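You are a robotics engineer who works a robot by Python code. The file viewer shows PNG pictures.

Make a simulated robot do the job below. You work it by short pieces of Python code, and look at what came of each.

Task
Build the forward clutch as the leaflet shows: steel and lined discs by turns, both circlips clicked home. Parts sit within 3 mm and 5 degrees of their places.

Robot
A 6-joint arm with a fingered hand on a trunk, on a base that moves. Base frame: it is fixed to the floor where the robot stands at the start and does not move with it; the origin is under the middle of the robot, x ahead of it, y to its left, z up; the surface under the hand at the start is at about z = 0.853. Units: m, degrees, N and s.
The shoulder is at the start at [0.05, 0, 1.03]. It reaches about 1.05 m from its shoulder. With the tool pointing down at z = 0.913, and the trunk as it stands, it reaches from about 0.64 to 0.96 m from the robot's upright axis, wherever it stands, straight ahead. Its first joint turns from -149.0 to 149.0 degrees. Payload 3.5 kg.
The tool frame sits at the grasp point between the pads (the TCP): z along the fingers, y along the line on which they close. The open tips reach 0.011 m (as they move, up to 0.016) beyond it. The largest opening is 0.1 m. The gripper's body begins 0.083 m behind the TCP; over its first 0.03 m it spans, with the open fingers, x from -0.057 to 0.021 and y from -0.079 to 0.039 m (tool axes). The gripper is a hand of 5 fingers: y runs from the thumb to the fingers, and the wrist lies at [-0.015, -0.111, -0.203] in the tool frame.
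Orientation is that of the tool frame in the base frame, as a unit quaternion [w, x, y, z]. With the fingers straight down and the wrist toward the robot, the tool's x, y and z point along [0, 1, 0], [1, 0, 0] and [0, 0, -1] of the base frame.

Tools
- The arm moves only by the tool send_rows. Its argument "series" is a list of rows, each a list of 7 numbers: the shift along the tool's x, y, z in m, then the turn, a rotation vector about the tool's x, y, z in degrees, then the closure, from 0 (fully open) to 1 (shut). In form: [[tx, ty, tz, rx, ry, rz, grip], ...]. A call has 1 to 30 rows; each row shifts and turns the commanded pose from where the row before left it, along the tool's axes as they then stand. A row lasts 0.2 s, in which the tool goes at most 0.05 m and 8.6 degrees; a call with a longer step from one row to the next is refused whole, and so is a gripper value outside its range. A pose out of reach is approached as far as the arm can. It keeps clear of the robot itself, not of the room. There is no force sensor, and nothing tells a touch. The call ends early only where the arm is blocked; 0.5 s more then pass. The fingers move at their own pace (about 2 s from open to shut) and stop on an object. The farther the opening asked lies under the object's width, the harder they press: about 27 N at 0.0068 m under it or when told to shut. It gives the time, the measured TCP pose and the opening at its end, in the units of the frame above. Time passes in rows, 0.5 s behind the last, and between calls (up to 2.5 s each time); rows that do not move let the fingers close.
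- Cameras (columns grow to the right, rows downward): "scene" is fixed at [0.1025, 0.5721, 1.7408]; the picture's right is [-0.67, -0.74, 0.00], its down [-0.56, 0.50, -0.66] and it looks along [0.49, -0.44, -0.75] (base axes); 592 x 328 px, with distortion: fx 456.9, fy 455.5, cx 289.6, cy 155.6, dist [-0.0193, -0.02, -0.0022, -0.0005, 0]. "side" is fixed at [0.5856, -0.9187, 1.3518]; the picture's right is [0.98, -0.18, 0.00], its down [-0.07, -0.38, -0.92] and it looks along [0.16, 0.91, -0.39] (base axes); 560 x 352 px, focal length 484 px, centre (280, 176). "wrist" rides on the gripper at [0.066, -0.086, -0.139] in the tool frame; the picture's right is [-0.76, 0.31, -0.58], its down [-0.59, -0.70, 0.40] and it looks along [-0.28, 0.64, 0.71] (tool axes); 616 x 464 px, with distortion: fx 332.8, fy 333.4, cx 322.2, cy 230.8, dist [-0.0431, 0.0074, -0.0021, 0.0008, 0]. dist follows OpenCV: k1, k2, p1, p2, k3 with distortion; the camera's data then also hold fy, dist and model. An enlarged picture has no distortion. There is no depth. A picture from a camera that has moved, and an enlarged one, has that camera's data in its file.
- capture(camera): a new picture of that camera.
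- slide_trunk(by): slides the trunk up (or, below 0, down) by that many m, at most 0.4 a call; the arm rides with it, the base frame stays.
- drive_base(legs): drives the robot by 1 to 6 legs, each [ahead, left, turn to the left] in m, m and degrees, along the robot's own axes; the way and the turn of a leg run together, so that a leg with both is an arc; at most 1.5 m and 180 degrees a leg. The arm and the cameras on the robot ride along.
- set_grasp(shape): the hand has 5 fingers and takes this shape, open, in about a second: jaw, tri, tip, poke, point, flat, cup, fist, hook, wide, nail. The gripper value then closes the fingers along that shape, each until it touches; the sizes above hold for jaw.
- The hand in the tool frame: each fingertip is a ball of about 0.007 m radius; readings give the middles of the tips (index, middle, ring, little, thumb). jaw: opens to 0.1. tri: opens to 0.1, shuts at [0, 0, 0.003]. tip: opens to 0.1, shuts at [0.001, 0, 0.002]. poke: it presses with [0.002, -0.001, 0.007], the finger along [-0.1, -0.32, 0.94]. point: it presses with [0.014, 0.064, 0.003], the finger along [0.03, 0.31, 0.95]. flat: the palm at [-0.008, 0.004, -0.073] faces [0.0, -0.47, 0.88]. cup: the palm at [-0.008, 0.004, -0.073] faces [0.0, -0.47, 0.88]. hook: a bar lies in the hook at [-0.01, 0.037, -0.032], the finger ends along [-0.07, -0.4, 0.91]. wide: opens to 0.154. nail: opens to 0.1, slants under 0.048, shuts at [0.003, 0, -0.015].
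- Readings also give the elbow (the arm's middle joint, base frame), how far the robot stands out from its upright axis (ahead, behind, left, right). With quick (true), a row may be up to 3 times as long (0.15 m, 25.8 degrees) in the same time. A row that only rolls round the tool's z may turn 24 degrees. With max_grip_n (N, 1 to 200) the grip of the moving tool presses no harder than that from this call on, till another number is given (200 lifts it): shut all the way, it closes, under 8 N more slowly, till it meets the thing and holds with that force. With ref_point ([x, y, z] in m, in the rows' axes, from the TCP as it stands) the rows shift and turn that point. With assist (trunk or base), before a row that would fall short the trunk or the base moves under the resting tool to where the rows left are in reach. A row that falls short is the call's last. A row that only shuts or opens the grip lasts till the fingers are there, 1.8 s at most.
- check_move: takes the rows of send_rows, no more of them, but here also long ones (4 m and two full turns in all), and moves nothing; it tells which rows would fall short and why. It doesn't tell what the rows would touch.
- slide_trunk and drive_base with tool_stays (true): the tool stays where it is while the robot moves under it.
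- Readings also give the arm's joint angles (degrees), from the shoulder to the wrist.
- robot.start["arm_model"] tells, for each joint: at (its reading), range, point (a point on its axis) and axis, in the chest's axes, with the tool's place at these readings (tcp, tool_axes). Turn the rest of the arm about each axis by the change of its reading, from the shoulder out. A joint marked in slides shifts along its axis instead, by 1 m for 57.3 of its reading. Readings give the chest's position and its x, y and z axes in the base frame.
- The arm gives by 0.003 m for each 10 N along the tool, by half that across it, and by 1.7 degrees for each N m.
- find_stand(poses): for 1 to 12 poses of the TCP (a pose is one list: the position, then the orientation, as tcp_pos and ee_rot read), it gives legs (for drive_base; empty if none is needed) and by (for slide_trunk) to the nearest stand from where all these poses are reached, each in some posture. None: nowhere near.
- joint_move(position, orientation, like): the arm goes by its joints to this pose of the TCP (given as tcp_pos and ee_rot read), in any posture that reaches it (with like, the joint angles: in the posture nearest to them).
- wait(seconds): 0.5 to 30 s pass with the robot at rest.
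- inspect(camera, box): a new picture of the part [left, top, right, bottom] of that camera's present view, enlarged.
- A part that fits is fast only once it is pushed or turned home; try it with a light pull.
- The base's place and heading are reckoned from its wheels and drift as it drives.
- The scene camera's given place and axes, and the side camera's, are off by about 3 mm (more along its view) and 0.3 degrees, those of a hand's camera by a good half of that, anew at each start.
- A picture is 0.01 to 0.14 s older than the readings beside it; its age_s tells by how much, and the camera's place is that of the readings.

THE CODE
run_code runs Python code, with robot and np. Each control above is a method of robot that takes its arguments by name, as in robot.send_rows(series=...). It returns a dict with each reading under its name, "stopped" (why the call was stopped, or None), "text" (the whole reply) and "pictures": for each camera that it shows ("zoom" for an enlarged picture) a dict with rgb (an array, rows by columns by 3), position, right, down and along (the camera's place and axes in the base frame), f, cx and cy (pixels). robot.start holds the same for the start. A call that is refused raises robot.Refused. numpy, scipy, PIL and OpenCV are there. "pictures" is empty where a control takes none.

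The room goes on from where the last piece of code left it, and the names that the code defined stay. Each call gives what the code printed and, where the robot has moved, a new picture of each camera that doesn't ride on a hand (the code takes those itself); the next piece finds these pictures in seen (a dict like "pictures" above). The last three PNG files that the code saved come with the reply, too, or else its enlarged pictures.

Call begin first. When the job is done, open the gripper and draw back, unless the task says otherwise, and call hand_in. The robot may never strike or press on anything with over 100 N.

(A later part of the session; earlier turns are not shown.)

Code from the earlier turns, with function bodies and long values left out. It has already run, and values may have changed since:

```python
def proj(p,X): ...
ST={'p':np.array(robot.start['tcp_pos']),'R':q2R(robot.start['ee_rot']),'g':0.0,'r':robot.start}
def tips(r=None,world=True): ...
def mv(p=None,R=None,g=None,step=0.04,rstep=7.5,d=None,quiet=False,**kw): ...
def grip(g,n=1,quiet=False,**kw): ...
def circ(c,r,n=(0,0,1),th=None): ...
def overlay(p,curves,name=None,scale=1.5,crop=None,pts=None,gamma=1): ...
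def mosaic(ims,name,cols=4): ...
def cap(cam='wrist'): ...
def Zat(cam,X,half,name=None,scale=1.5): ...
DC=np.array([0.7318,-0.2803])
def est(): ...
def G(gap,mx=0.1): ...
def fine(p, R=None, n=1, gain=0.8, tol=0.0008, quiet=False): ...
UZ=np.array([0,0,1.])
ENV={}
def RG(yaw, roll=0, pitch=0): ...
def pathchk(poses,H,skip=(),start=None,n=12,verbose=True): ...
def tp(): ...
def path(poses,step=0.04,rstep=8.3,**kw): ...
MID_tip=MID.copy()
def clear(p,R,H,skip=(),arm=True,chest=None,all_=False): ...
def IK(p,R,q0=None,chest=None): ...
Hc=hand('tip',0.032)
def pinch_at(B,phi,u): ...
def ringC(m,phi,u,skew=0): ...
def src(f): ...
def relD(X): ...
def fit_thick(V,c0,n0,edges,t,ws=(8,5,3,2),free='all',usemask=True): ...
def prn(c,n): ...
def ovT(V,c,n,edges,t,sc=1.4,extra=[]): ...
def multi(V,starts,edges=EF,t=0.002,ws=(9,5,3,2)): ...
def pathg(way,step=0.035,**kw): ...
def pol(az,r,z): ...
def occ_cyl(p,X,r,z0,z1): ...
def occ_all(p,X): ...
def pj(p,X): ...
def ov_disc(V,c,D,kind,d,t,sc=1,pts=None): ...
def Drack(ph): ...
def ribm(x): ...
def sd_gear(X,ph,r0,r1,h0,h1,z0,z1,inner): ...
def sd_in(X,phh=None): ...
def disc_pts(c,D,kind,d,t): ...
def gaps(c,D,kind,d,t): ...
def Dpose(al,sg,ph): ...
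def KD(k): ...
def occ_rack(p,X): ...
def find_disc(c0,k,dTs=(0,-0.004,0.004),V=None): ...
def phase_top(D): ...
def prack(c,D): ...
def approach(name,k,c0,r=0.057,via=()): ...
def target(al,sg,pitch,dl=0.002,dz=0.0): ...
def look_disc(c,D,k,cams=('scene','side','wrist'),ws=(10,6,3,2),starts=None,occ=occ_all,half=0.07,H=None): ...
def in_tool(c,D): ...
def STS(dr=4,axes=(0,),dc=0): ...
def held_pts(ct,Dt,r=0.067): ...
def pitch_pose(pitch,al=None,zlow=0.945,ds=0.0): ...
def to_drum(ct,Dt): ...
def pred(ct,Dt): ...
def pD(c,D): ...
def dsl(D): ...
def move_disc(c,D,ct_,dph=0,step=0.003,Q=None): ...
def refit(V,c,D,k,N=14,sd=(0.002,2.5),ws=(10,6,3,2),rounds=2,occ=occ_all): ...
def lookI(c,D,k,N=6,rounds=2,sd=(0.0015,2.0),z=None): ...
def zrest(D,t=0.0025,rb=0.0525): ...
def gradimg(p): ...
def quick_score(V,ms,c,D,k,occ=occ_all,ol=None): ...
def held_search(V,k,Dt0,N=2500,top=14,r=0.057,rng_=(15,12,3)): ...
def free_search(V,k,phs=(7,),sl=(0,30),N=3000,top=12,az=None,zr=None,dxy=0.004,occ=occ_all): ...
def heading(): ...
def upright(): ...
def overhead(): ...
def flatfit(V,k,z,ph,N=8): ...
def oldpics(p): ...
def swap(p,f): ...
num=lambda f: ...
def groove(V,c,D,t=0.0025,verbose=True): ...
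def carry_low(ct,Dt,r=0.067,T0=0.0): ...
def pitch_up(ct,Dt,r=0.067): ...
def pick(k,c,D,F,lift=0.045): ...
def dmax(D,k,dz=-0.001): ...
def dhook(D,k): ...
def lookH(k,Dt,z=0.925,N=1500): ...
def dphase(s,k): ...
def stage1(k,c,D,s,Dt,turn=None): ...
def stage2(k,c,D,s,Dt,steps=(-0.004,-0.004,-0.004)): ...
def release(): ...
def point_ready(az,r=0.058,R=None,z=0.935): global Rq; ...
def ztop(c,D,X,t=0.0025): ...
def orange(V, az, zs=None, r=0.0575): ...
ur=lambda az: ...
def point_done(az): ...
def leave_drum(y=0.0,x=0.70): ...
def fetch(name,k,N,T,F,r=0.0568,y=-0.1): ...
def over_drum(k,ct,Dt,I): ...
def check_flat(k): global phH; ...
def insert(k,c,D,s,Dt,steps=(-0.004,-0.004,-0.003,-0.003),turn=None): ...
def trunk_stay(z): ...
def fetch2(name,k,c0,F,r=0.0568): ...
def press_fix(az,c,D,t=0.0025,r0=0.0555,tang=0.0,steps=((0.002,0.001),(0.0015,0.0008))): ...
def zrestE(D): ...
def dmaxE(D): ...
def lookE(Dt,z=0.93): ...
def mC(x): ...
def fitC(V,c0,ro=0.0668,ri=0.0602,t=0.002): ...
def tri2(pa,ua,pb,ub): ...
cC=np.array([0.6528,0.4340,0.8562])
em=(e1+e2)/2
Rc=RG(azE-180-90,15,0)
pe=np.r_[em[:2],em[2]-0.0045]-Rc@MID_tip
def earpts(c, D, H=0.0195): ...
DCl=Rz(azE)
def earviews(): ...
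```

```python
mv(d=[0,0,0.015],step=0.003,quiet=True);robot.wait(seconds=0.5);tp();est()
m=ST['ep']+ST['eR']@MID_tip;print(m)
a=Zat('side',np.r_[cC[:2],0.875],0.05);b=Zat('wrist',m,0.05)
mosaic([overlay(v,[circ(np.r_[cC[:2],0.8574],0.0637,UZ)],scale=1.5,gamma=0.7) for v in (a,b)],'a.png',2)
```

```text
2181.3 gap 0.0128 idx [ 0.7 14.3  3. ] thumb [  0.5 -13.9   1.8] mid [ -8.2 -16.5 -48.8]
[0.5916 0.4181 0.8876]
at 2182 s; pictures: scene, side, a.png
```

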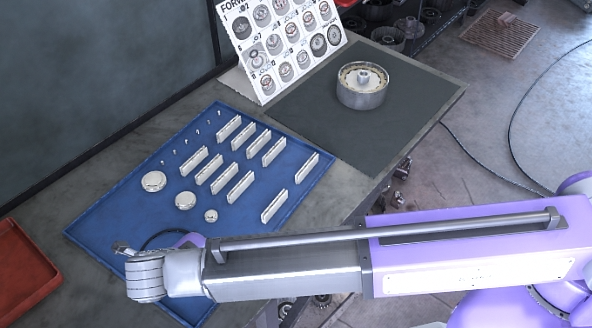

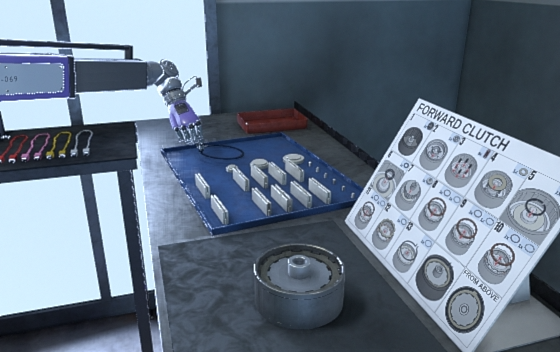

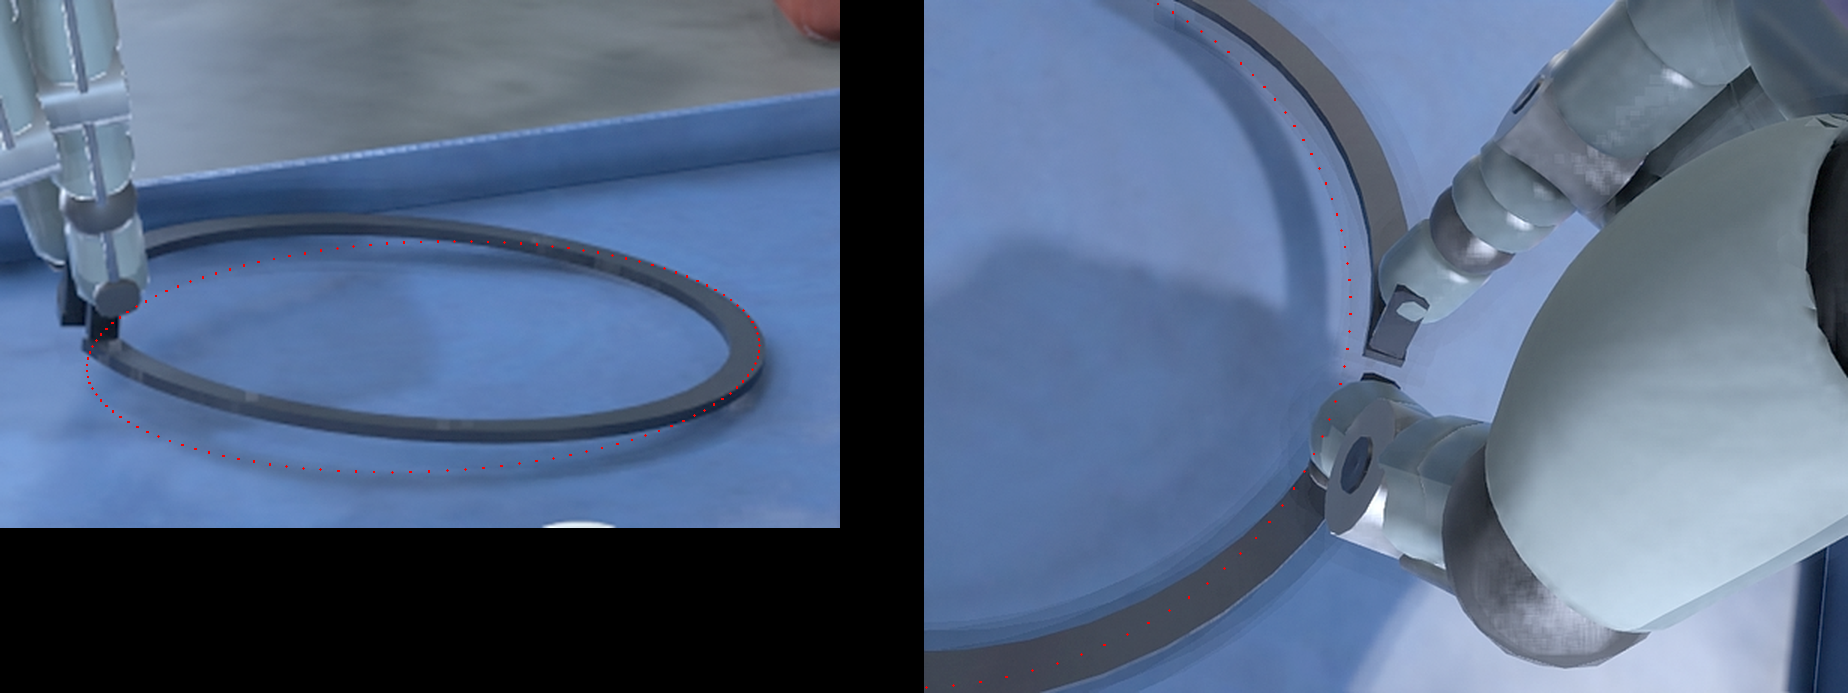

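```python
b=Zat('wrist',m,0.018);mosaic([overlay(b,[],scale=1.5,gamma=0.7)],'a.png',1)
import linecache
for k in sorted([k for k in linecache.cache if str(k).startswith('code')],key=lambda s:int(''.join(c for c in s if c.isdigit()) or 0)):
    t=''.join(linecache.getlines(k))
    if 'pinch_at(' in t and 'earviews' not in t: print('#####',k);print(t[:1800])
```

```text
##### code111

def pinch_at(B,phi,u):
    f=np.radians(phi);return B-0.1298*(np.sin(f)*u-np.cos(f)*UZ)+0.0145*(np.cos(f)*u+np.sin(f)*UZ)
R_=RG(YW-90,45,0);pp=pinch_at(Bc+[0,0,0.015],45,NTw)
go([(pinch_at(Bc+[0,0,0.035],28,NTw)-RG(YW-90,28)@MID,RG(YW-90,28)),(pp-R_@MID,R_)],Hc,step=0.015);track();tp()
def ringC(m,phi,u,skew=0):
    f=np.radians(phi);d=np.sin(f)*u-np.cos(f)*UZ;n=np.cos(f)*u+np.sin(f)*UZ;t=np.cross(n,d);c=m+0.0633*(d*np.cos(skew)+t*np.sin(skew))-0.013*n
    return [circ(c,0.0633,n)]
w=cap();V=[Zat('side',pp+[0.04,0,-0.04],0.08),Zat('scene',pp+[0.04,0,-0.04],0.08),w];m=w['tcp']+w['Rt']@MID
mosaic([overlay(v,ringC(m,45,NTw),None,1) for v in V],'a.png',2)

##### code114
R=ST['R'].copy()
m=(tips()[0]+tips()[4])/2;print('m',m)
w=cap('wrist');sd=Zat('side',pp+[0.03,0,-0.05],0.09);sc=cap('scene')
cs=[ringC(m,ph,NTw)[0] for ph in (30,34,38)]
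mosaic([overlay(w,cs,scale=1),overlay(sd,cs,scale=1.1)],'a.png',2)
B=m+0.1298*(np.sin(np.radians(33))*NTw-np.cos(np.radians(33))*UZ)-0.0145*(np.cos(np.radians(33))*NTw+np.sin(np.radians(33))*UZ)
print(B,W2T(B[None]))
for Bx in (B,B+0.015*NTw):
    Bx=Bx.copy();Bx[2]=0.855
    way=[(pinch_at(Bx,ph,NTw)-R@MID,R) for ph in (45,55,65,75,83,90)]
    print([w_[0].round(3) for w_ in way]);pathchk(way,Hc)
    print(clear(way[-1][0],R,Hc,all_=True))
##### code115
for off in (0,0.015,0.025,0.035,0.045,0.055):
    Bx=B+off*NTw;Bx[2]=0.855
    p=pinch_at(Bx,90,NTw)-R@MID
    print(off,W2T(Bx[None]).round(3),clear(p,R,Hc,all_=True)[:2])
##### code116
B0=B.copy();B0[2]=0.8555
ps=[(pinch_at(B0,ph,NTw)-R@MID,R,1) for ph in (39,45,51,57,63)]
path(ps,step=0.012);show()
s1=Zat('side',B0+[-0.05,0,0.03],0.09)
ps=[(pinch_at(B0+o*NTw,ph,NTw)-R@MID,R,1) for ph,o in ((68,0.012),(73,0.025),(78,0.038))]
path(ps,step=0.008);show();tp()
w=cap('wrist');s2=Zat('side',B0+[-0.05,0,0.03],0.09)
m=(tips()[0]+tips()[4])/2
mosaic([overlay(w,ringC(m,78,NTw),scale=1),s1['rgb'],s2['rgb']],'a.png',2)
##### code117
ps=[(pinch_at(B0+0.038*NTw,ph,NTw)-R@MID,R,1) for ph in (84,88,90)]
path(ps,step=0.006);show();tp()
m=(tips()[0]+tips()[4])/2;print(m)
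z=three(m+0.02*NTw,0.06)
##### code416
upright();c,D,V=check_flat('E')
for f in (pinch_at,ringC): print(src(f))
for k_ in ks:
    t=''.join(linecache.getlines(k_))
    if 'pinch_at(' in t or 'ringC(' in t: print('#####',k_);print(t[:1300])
at 2182 s; pictures: a.png
```

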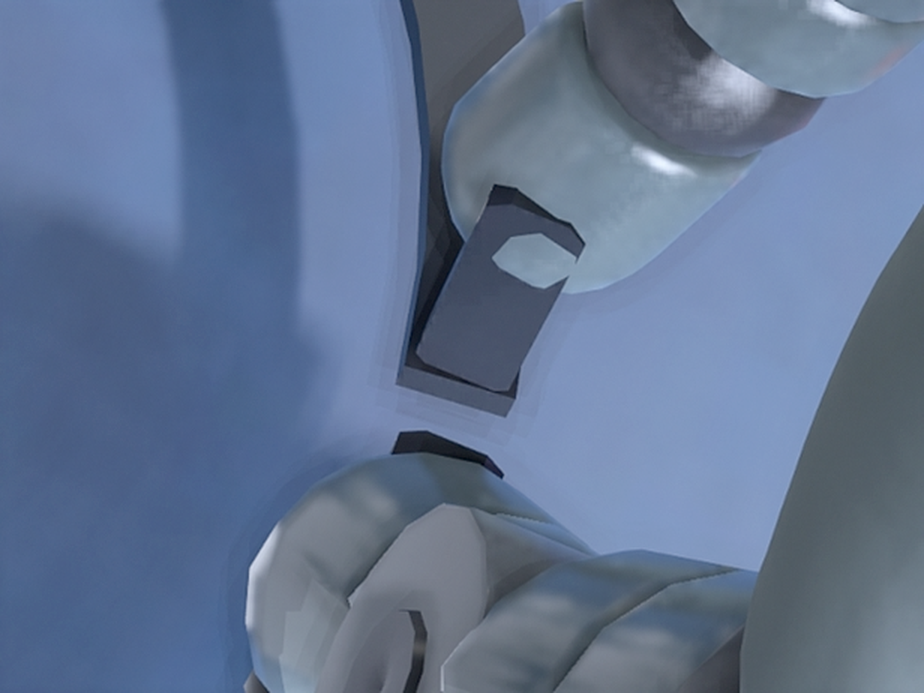

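```python
mv(d=[0,0,-0.0148],step=0.003,quiet=True)
grip(G(0.03),3,quiet=True,max_grip_n=200);tp()
mv(d=-0.0018*DCl[:,0],step=0.001,quiet=True)
grip(G(0.021),2,quiet=True,max_grip_n=5);grip(1,3,quiet=True,max_grip_n=6);tp()
grip(1,3,quiet=True,max_grip_n=13);tp();est()
m=ST['ep']+ST['eR']@MID_tip;print(m)
b=Zat('wrist',m,0.018);a=Zat('side',m,0.018);mosaic([overlay(v,[],scale=1.5,gamma=0.7) for v in (b,a)],'a.png',2)
```

```text
2185.3 gap 0.027 idx [ 0.  22.   4.2] thumb [  0.  -22.9   3.1] mid [-10.  -11.6 -32.7]
2188.1 gap 0.0248 idx [ 1.8 14.6  2.6] thumb [  0.3 -15.    1.9] mid [ -7.8 -14.9 -48.7]
2189.0 gap 0.0167 idx [ 0.9 13.4  3.1] thumb [  0.2 -15.4   2. ] mid [ -7.8 -14.9 -48.7]
[0.5929 0.4198 0.8736]
at 2189 s; pictures: scene, side, a.png
```

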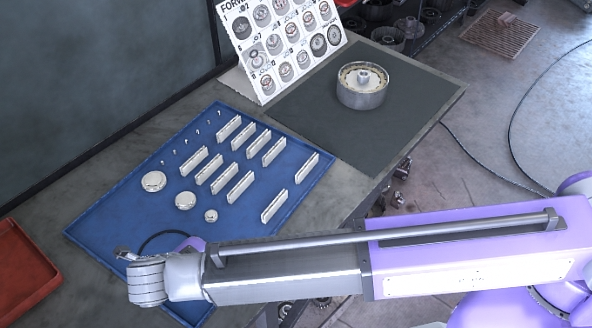

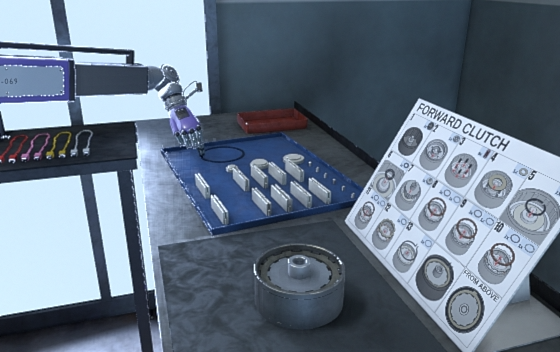

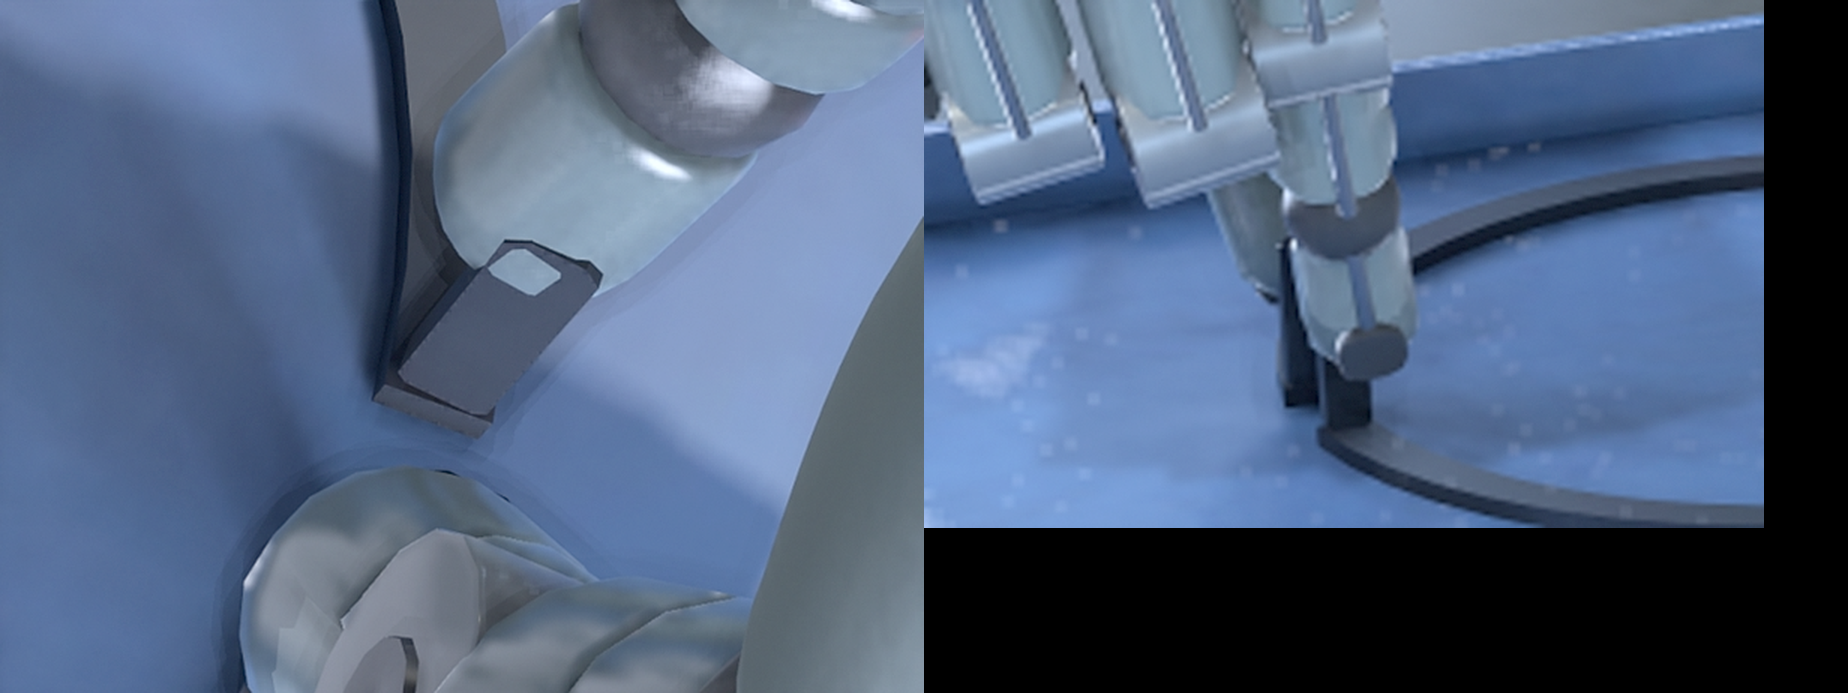

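```python
grip(G(0.03),3,quiet=True,max_grip_n=200);tp()
mv(d=[0,0,-0.0022],step=0.001,quiet=True)
grip(G(0.021),2,quiet=True,max_grip_n=5);grip(1,3,quiet=True,max_grip_n=6);tp()
grip(1,3,quiet=True,max_grip_n=13);tp();est()
m=ST['ep']+ST['eR']@MID_tip;print(m)
b=Zat('wrist',m,0.018);a=Zat('side',m,0.018);mosaic([overlay(v,[],scale=1.5,gamma=0.7) for v in (b,a)],'a.png',2)
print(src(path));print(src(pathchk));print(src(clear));print(list(ENV.keys()))
```

```text
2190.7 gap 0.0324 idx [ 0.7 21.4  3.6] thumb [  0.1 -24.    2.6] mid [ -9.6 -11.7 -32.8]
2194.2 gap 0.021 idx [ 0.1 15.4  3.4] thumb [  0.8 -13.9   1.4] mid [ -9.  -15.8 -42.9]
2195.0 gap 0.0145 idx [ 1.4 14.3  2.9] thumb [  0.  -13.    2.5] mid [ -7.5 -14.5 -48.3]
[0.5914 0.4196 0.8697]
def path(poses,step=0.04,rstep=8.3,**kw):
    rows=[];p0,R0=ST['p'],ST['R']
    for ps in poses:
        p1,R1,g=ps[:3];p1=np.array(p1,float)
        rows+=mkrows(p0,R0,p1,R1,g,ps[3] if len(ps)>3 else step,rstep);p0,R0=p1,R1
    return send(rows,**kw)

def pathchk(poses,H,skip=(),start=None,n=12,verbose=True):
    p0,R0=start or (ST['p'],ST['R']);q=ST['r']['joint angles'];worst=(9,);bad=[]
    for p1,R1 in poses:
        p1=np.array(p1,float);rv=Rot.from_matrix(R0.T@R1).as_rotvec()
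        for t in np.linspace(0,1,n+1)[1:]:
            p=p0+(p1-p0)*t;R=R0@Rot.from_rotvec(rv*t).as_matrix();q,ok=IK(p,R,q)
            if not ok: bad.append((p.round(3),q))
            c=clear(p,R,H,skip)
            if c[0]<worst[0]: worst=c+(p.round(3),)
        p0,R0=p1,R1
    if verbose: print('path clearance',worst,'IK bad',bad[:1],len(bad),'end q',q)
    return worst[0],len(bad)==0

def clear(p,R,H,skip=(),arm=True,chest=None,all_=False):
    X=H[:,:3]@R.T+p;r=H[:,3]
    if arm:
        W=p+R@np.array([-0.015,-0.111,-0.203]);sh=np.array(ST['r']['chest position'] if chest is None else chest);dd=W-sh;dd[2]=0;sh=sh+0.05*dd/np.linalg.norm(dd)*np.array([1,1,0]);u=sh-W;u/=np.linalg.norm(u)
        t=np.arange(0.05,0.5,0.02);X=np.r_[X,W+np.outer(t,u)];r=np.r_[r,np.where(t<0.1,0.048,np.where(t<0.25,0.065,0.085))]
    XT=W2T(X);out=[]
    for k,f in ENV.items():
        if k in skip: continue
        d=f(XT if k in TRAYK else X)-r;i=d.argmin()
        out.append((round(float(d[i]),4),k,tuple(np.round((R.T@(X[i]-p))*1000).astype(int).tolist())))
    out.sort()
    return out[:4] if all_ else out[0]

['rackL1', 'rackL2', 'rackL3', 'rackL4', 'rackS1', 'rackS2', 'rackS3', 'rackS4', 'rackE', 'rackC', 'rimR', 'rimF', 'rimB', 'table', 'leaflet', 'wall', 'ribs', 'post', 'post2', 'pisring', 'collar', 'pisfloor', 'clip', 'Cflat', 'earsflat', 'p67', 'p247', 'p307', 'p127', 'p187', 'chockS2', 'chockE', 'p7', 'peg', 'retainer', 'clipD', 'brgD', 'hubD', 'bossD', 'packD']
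at 2195 s; pictures: scene, side, a.png
```

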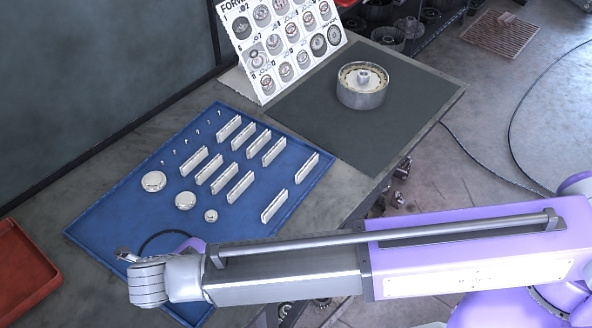

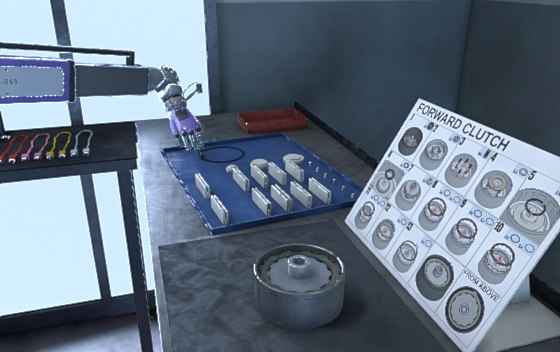

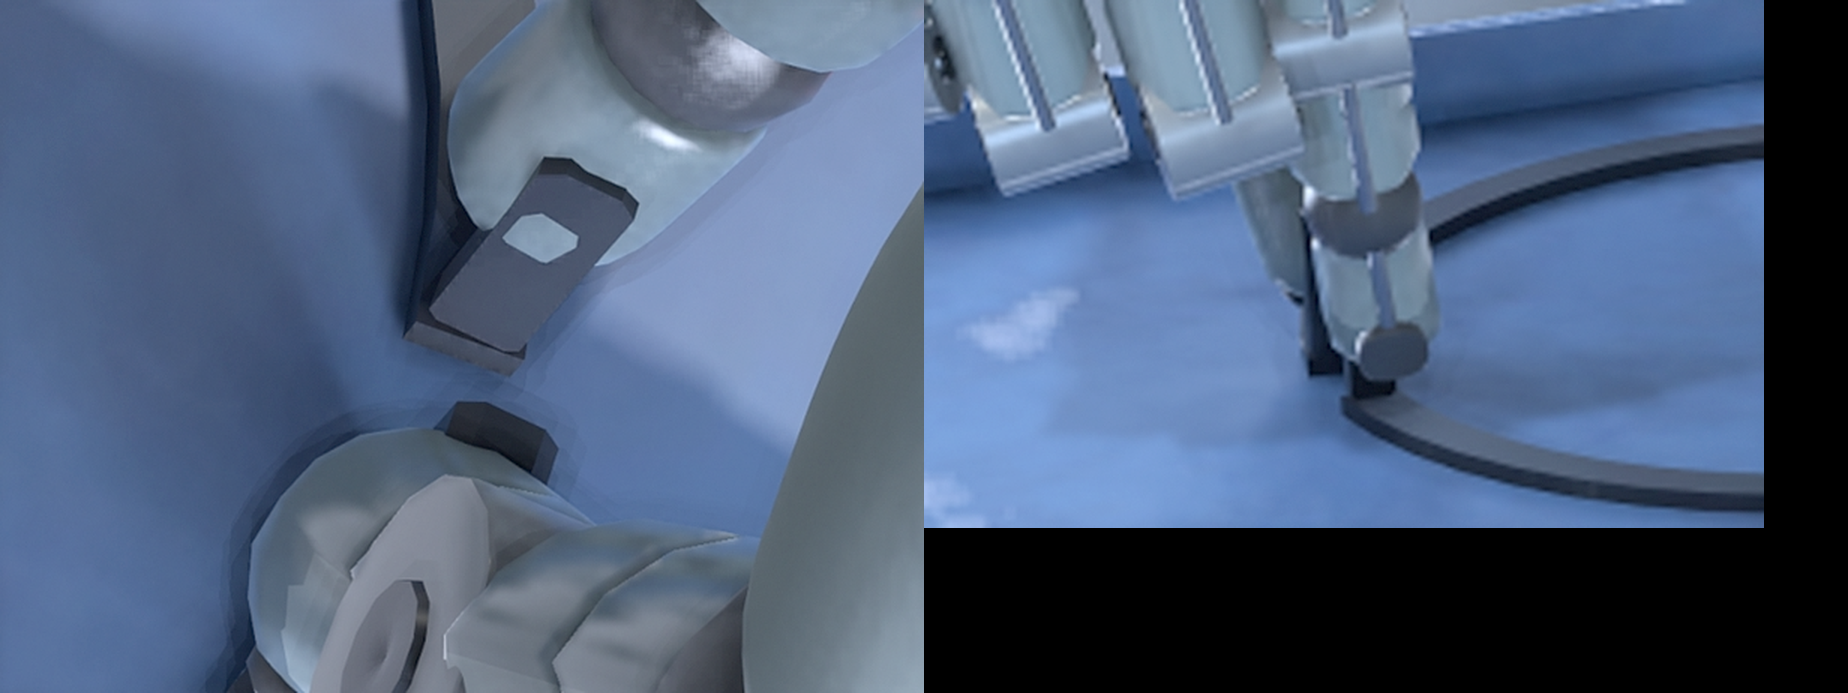

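```python
uT=-DCl[:,0];mC=ST['p']+ST['R']@MID_tip;print(mC,m)
BT=mC+0.1298*uT-0.0145*UZ;print(BT)
Rc=ST['R'].copy()
wayA=[(pinch_at(BT,ph,uT)-Rc@MID_tip,Rc) for ph in (84,75,65,55,45,35,25,15)]
Rd=RG(-113,15,0);uD=ur(-23)
hang=lambda xy,zb,u: pinch_at(np.r_[xy[:2],zb],12,u)
B0=pol(-23,0.052,0.9085)
wayB=[(hang(BT,0.90,uT)-Rc@MID_tip,Rc),(hang(BT-0.03*uT,0.945,uT)-Rc@MID_tip,Rc),(hang([0.75,0.1],0.945,ur(-5))-RG(-95,15,0)@MID_tip,RG(-95,15,0)),(hang(B0,0.945,uD)-Rd@MID_tip,Rd)]
wayC=[(pinch_at(pol(-23,d,0.9085),ph,uD)-Rd@MID_tip,Rd) for ph,d in ((12,0.052),(30,0.055),(45,0.058),(60,0.062),(70,0.064),(80,0.0665),(88,0.0667))]
pathchk(wayA,Hc,skip=('Cflat','earsflat'))
pathchk(wayA+wayB,Hc,skip=('Cflat','earsflat','table'))
pathchk(wayA+wayB+wayC,Hc,skip=('Cflat','earsflat','table'))
for w_ in wayB+wayC: print(w_[0].round(4),IK(w_[0],w_[1],ST['r']['joint angles']))
print(clear(wayC[-1][0],Rd,Hc,all_=True))
```

```text
[0.5921 0.4204 0.8711] [0.5914 0.4196 0.8697]
[0.7188 0.4488 0.8566]
path clearance (0.0098, 'table', (0, -23, 3), array([0.591, 0.42 , 0.875])) IK bad [] 0 end q [-43.8  89.7   0.   16.9 -38.8 -97.4 123.7]
path clearance (0.0464, 'rimF', (-48, 14, -47), array([0.591, 0.42 , 0.875])) IK bad [] 0 end q [ 13.6  96.6   0.   14.  -38.8 -89.1 102.4]
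path clearance (0.0007, 'wall', (0, -23, 3), array([ 0.673, -0.256,  0.93 ])) IK bad [] 0 end q [ 12.   84.1   0.    8.1 -39.6 -80.4 111.6]
[0.7052 0.4454 1.0328] (array([-43.5,  92.9,   0. ,  17.3, -39.1, -99.8, 121.4]), True)
[0.6759 0.4389 1.0778] (array([ -44.7,   96.4,    0. ,   16. ,  -39.5, -103.2,  120.1]), True)
[0.7361 0.1009 1.0778] (array([-18.9,  97.2,   0. ,  10.9, -39.8, -98.7, 113.2]), True)
[ 0.7667 -0.2954  1.0778] (array([ 13.6,  96.6,   0. ,  14. , -38.8, -89.1, 102.4]), True)
[ 0.7667 -0.2954  1.0413] (array([ 13.6,  93.8,   0. ,  13.8, -38.9, -86.9, 104.2]), True)
[ 0.7331 -0.2812  1.031 ] (array([ 13.1,  93.1,   0. ,  11.7, -38.9, -86.7, 105. ]), True)
[ 0.709  -0.2709  1.0133] (array([ 12.7,  91.7,   0. ,  10.2, -39. , -85.8, 106.2]), True)
[ 0.6909 -0.2633  0.9888] (array([ 12.4,  89.5,   0. ,   9. , -39.2, -84.4, 107.8]), True)
[ 0.6818 -0.2594  0.9693] (array([ 12.2,  87.8,   0. ,   8.5, -39.3, -83.1, 109.1]), True)
[ 0.6765 -0.2571  0.9481] (array([ 12.1,  85.8,   0. ,   8.3, -39.5, -81.6, 110.4]), True)
[ 0.6731 -0.2557  0.9303] (array([ 12. ,  84.1,   0. ,   8.1, -39.6, -80.4, 111.6]), True)
[(0.0007, 'wall', (0, -23, 3)), (0.0111, 'ribs', (0, -23, 3)), (0.0116, 'packD', (0, -23, 3)), (0.0188, 'hubD', (0, 23, 3))]
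at 2195 s; pictures: none, as the robot has not moved
```

```python
ST['g']=1
pathg([w_+(0.012,) for w_ in wayA]+[(hang(BT,0.868,uT)-Rc@MID_tip,Rc,0.008)]);tp();est()
m=ST['ep']+ST['eR']@MID_tip;print(m)
b=Zat('wrist',m,0.02);a=Zat('side',m-[0,0,0.055],0.085);w=cap('wrist')
mosaic([overlay(b,[],scale=1.2,gamma=0.7),overlay(a,ringC(m,12,uT),scale=1.5,gamma=0.7),overlay(w,ringC(m,12,uT),scale=1.2,gamma=0.7)],'a.png',2)
```

```text
2198.9 gap 0.0116 idx [ 1.8 14.2  3. ] thumb [  1.7 -14.6   3.4] mid [ -7.5 -14.5 -48.3]
[0.7067 0.4457 0.996 ]
at 2199 s; pictures: scene, side, a.png
```

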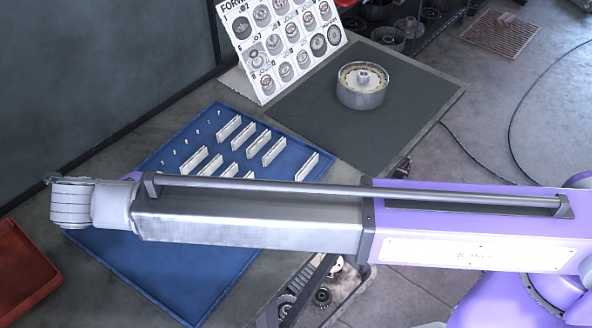

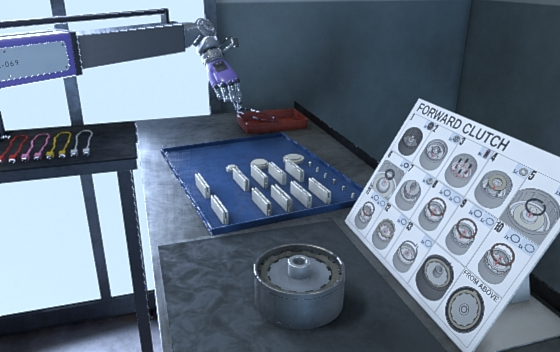

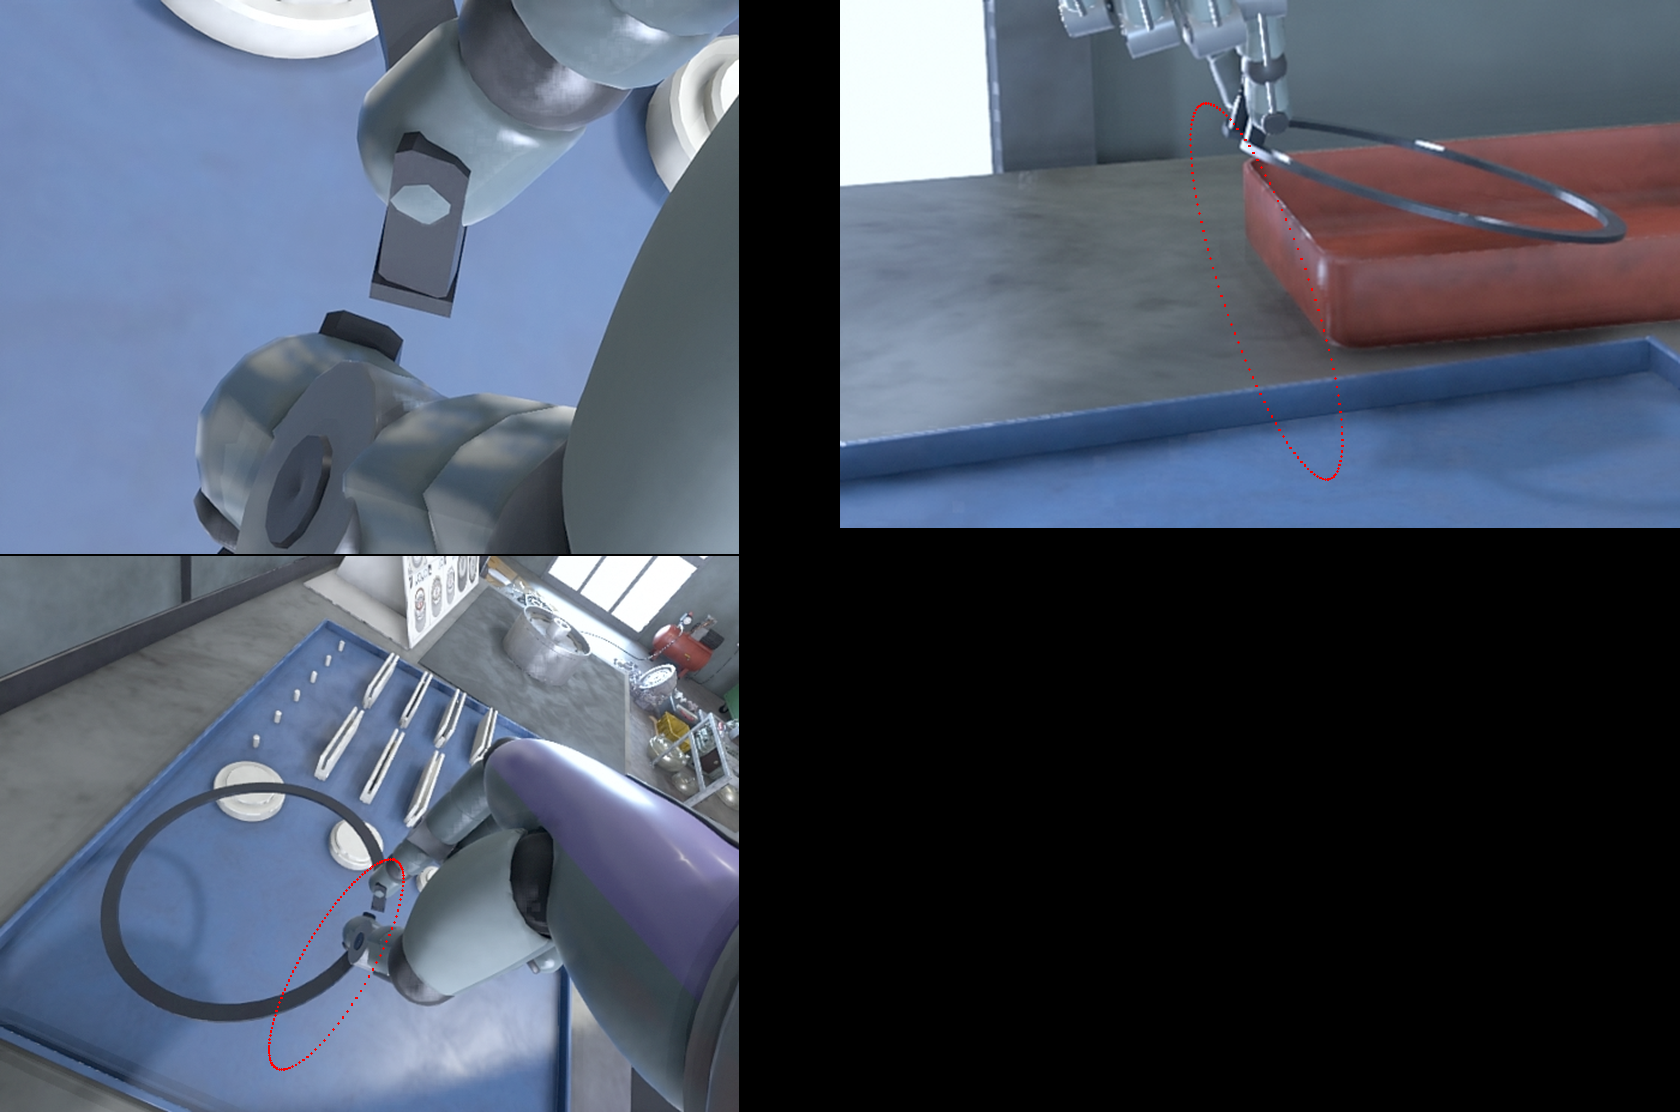

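```python
w0=w
mD=pinch_at(pol(-23,0.058,0.9085),45,uD);mD[2]=1.068
pathg([(np.r_[ST['p'][:2]-[0.02,0.01],1.075],Rc,0.03),(np.r_[0.72,0.1,1.078],RG(-95,15,0),0.045),(mD-Rd@MID_tip,Rd,0.045)]);tp();est()
m=ST['ep']+ST['eR']@MID_tip;print(m)
b=Zat('wrist',m,0.02);a=Zat('side',m-[0,0,0.07],0.11);w=cap('wrist')
cs=[ringC(m,ph,uD)[0] for ph in (30,45,60)]
mosaic([overlay(b,[],scale=1.2,gamma=0.7),overlay(a,cs,scale=1.5,gamma=0.7),overlay(w,cs,scale=1.2,gamma=0.7)],'a.png',2)
```

```text
2203.3 gap 0.0117 idx [ 1.8 14.2  3. ] thumb [  0.2 -13.3   3. ] mid [ -8.6 -16.3 -49.4]
[ 0.7114 -0.2723  1.0671]
at 2203 s; pictures: scene, side, a.png
```

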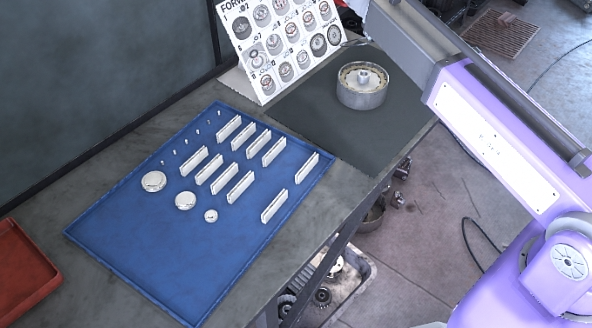

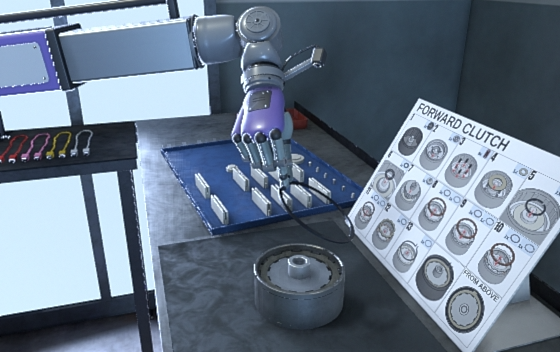

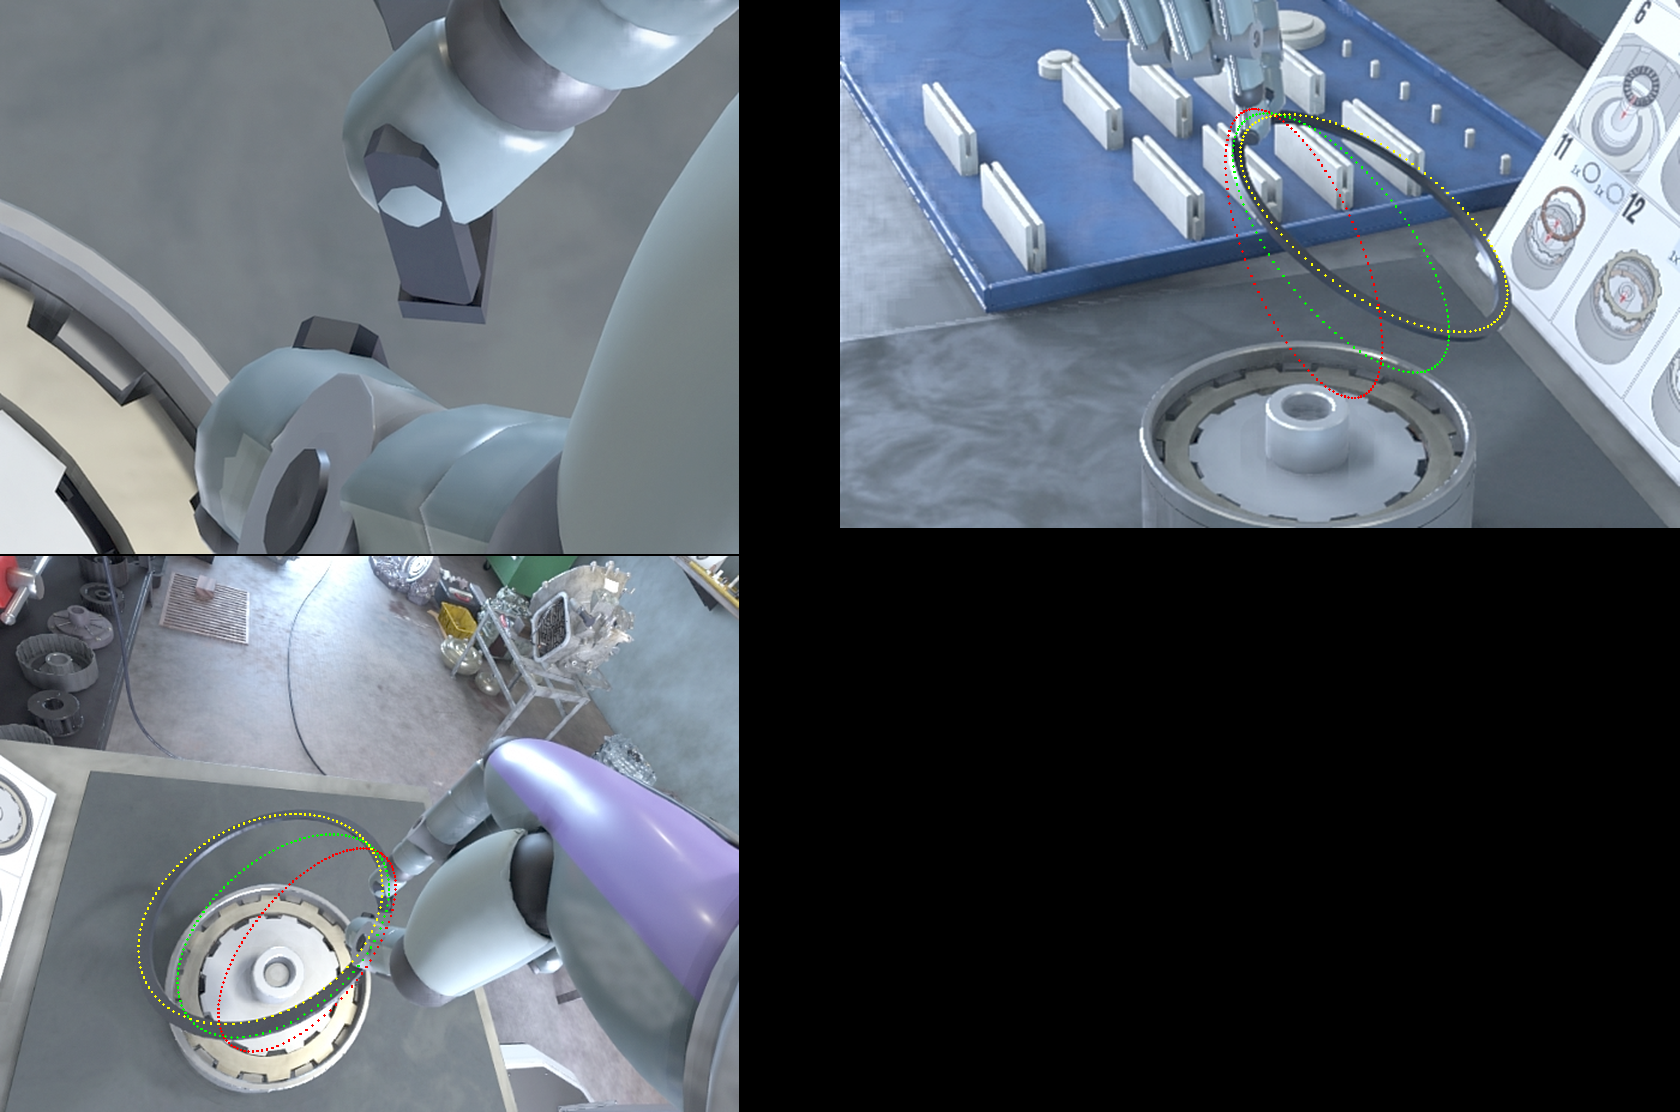

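```python
from scipy.ndimage import map_coordinates as _mc, gaussian_filter as _gf
def pinC(B,phi,u=uD):
    f=np.radians(phi);return B-0.1299*(np.sin(f)*u-np.cos(f)*UZ)+0.0153*(np.cos(f)*u+np.sin(f)*UZ)
def ringpose(m,phi,u=uD):
    f=np.radians(phi);d=np.sin(f)*u-np.cos(f)*UZ;n=np.cos(f)*u+np.sin(f)*UZ;return m+0.0629*d-0.0141*n,n,d
def phi_of(v,m):
    g=_gf(v['rgb'].astype(float).mean(2),1.0);out=[]
    for ph in np.arange(15,80,0.5):
        c,n,d=ringpose(m,ph);t=np.cross(n,d);an=np.radians(np.arange(-110,111,4))
        P=c+0.0637*(np.outer(np.cos(an),d)+np.outer(np.sin(an),t));uv=proj(v,P)
        tg=np.gradient(uv,axis=0);nn=np.c_[-tg[:,1],tg[:,0]];nn/=np.linalg.norm(nn,axis=1)[:,None];k=0.006*v['f']/0.85
        S=lambda q:_mc(g,[q[:,1],q[:,0]],order=1,mode='nearest')
        out.append((np.mean(np.log(S(uv)+5)-np.log(np.minimum(S(uv+k*nn),S(uv-k*nn))+5)),ph))
    out.sort();return out[0]
print('old',phi_of(a,m))
mv(pinC(pol(-23,0.060,0.938),50)-Rd@MID_tip,Rd,step=0.02,quiet=True);est();m=ST['ep']+ST['eR']@MID_tip
a1=Zat('side',np.r_[DC,0.96]+0.02*uD,0.075);sc,ph=phi_of(a1,m);m1=m.copy();print(ST['r']['t'],sc,ph)
if sc<-0.1 and 25<ph<65:
    php=ph-2.5
    pathg([(pinC(pol(-23,0.0595,0.922),php+1)-Rd@MID_tip,Rd,0.01),(pinC(pol(-23,0.0595,0.9085),php)-Rd@MID_tip,Rd,0.007),(pinC(pol(-23,0.061,0.9085),php+8)-Rd@MID_tip,Rd,0.005),(pinC(pol(-23,0.063,0.9085),68)-Rd@MID_tip,Rd,0.005)])
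tp();est();m=ST['ep']+ST['eR']@MID_tip;print(m)
a=Zat('side',np.r_[DC,0.925],0.055);w=cap('wrist');sc_=Zat('scene',np.r_[DC,0.925],0.055)
rc=lambda m,ph:[circ(ringpose(m,ph)[0],0.0637,ringpose(m,ph)[1])]
mosaic([overlay(a1,rc(m1,ph),scale=1.4,gamma=0.7)]+[overlay(v,rc(m,68),scale=1.4,gamma=0.7) for v in (a,w,sc_)],'a.png',2)
```

```text
old (np.float64(-0.3353530270456524), np.float64(59.0))
2204.1 -0.14973077378235702 58.5
2206.8 gap 0.0138 idx [ 1.6 15.7  3.7] thumb [  0.1 -10.4   2.2] mid [ -8.6 -16.3 -49.4]
[ 0.6838 -0.2606  0.971 ]
at 2207 s; pictures: scene, side, a.png
```

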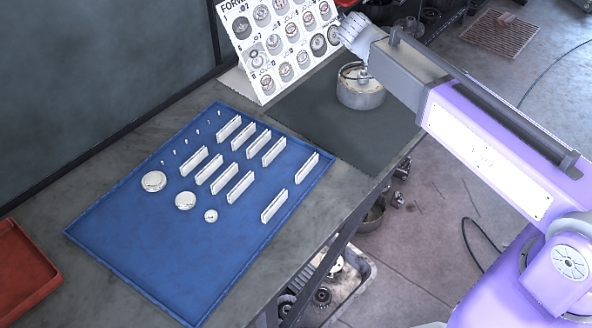

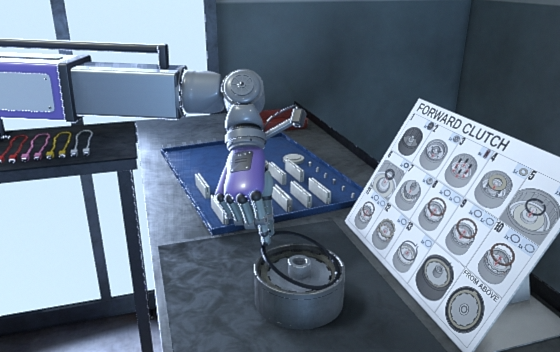

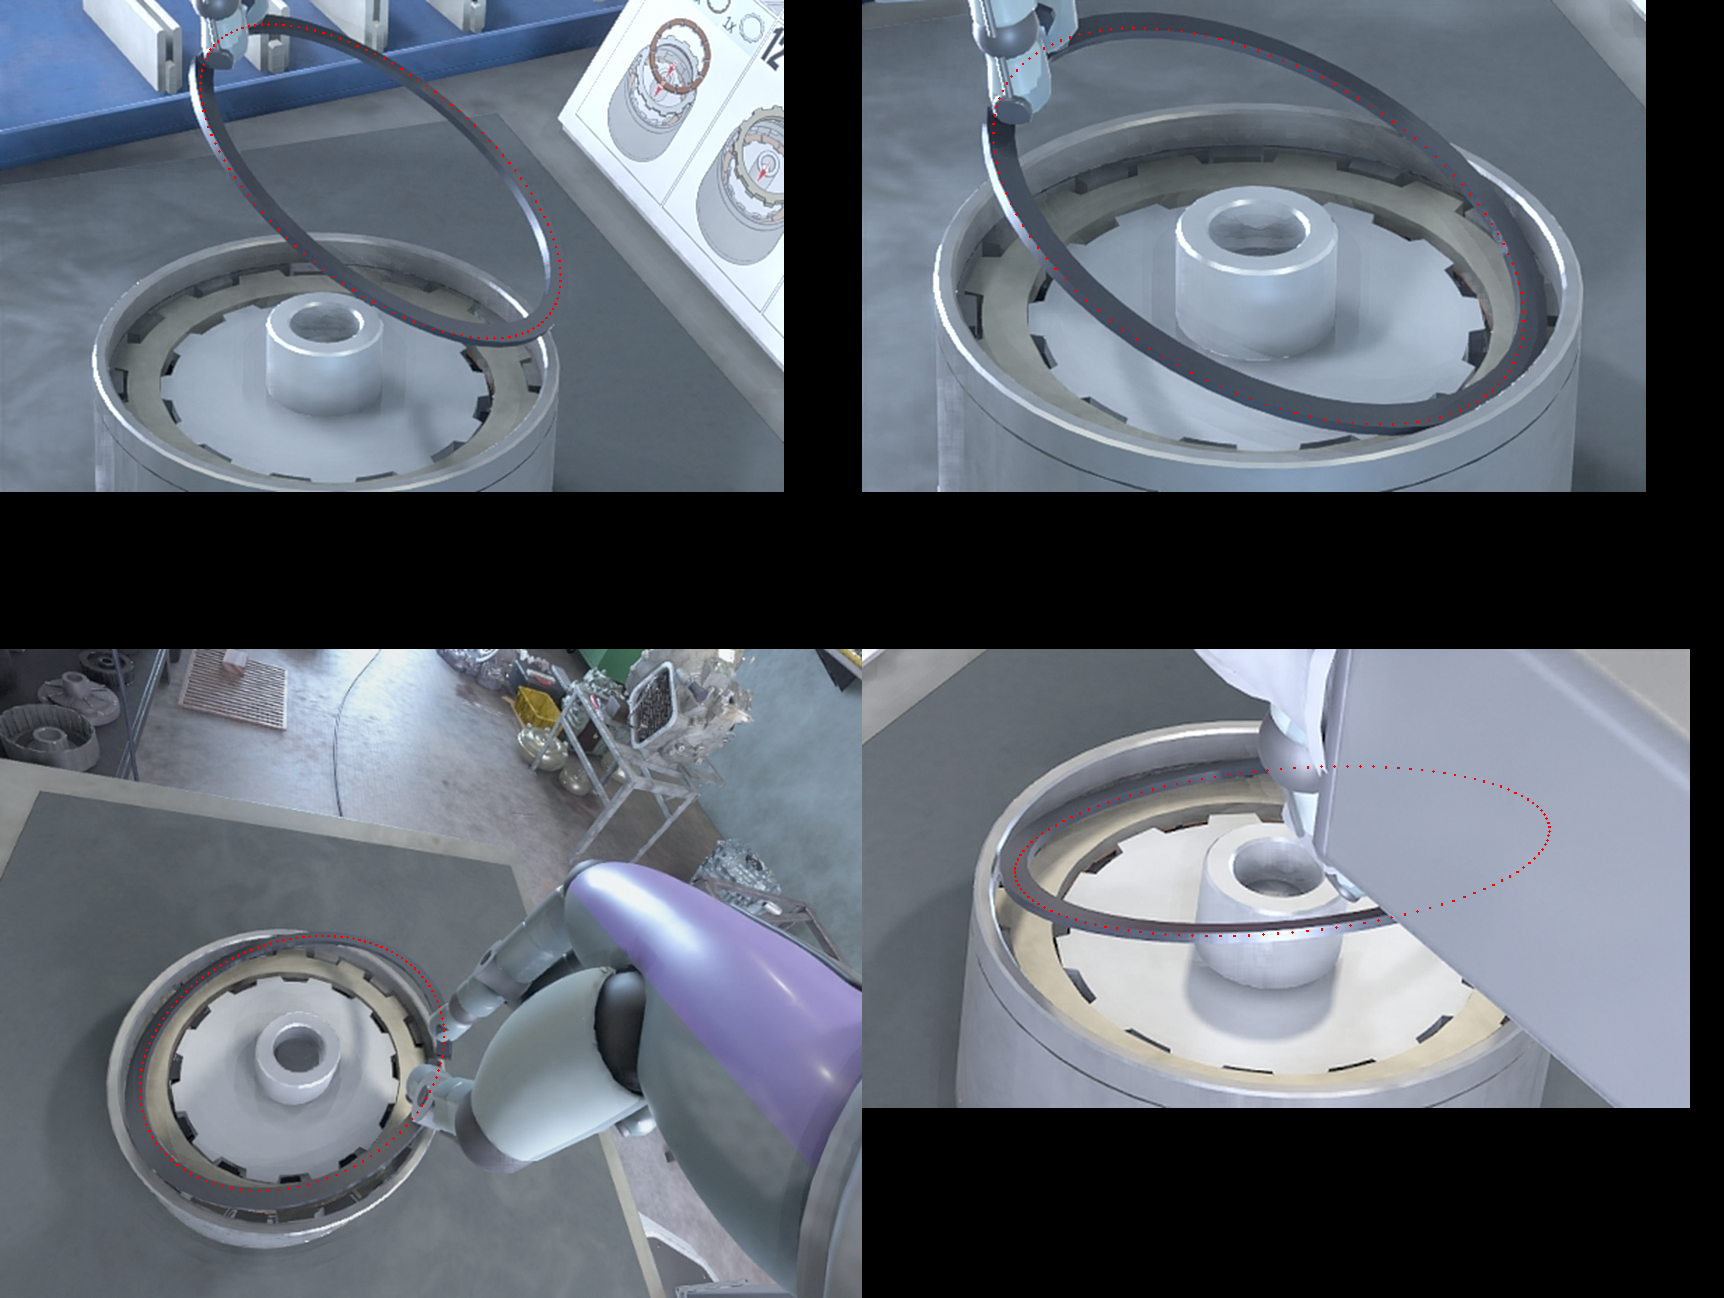

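```python
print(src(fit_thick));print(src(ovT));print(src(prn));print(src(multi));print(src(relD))
b=Zat('wrist',m,0.02);w2=Zat('wrist',np.r_[DC,0.925],0.085);a2=Zat('side',m,0.02)
mosaic([overlay(v,[],scale=1.5,gamma=0.7) for v in (b,w2,a2)],'a.png',2)
```

```text
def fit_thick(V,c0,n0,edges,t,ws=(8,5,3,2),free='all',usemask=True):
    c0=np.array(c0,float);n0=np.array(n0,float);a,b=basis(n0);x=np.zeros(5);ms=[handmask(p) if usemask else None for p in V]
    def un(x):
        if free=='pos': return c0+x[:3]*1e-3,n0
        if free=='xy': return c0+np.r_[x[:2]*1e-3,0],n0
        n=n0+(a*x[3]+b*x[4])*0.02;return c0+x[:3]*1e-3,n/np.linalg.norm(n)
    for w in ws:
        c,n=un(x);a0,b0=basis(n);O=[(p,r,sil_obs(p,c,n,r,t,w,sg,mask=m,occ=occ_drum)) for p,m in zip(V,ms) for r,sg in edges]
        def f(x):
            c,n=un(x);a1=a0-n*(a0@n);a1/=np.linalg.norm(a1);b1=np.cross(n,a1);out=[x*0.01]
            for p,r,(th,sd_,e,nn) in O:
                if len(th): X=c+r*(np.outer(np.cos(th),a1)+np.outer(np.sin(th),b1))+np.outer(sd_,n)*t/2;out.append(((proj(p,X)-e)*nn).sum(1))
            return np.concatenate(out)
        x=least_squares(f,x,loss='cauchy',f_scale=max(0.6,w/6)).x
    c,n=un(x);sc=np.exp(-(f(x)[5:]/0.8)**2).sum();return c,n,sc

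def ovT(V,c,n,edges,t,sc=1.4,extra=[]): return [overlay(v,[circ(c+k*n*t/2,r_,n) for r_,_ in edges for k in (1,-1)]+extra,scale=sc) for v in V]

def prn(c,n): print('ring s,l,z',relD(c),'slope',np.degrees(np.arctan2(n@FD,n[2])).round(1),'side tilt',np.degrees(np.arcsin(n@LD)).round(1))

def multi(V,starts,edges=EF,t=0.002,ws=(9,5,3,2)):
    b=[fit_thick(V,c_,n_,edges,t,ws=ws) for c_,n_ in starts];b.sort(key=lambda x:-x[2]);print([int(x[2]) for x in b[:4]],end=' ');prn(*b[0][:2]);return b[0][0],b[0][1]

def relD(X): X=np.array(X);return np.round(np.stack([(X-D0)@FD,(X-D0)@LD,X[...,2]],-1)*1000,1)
at 2207 s; pictures: a.png
```

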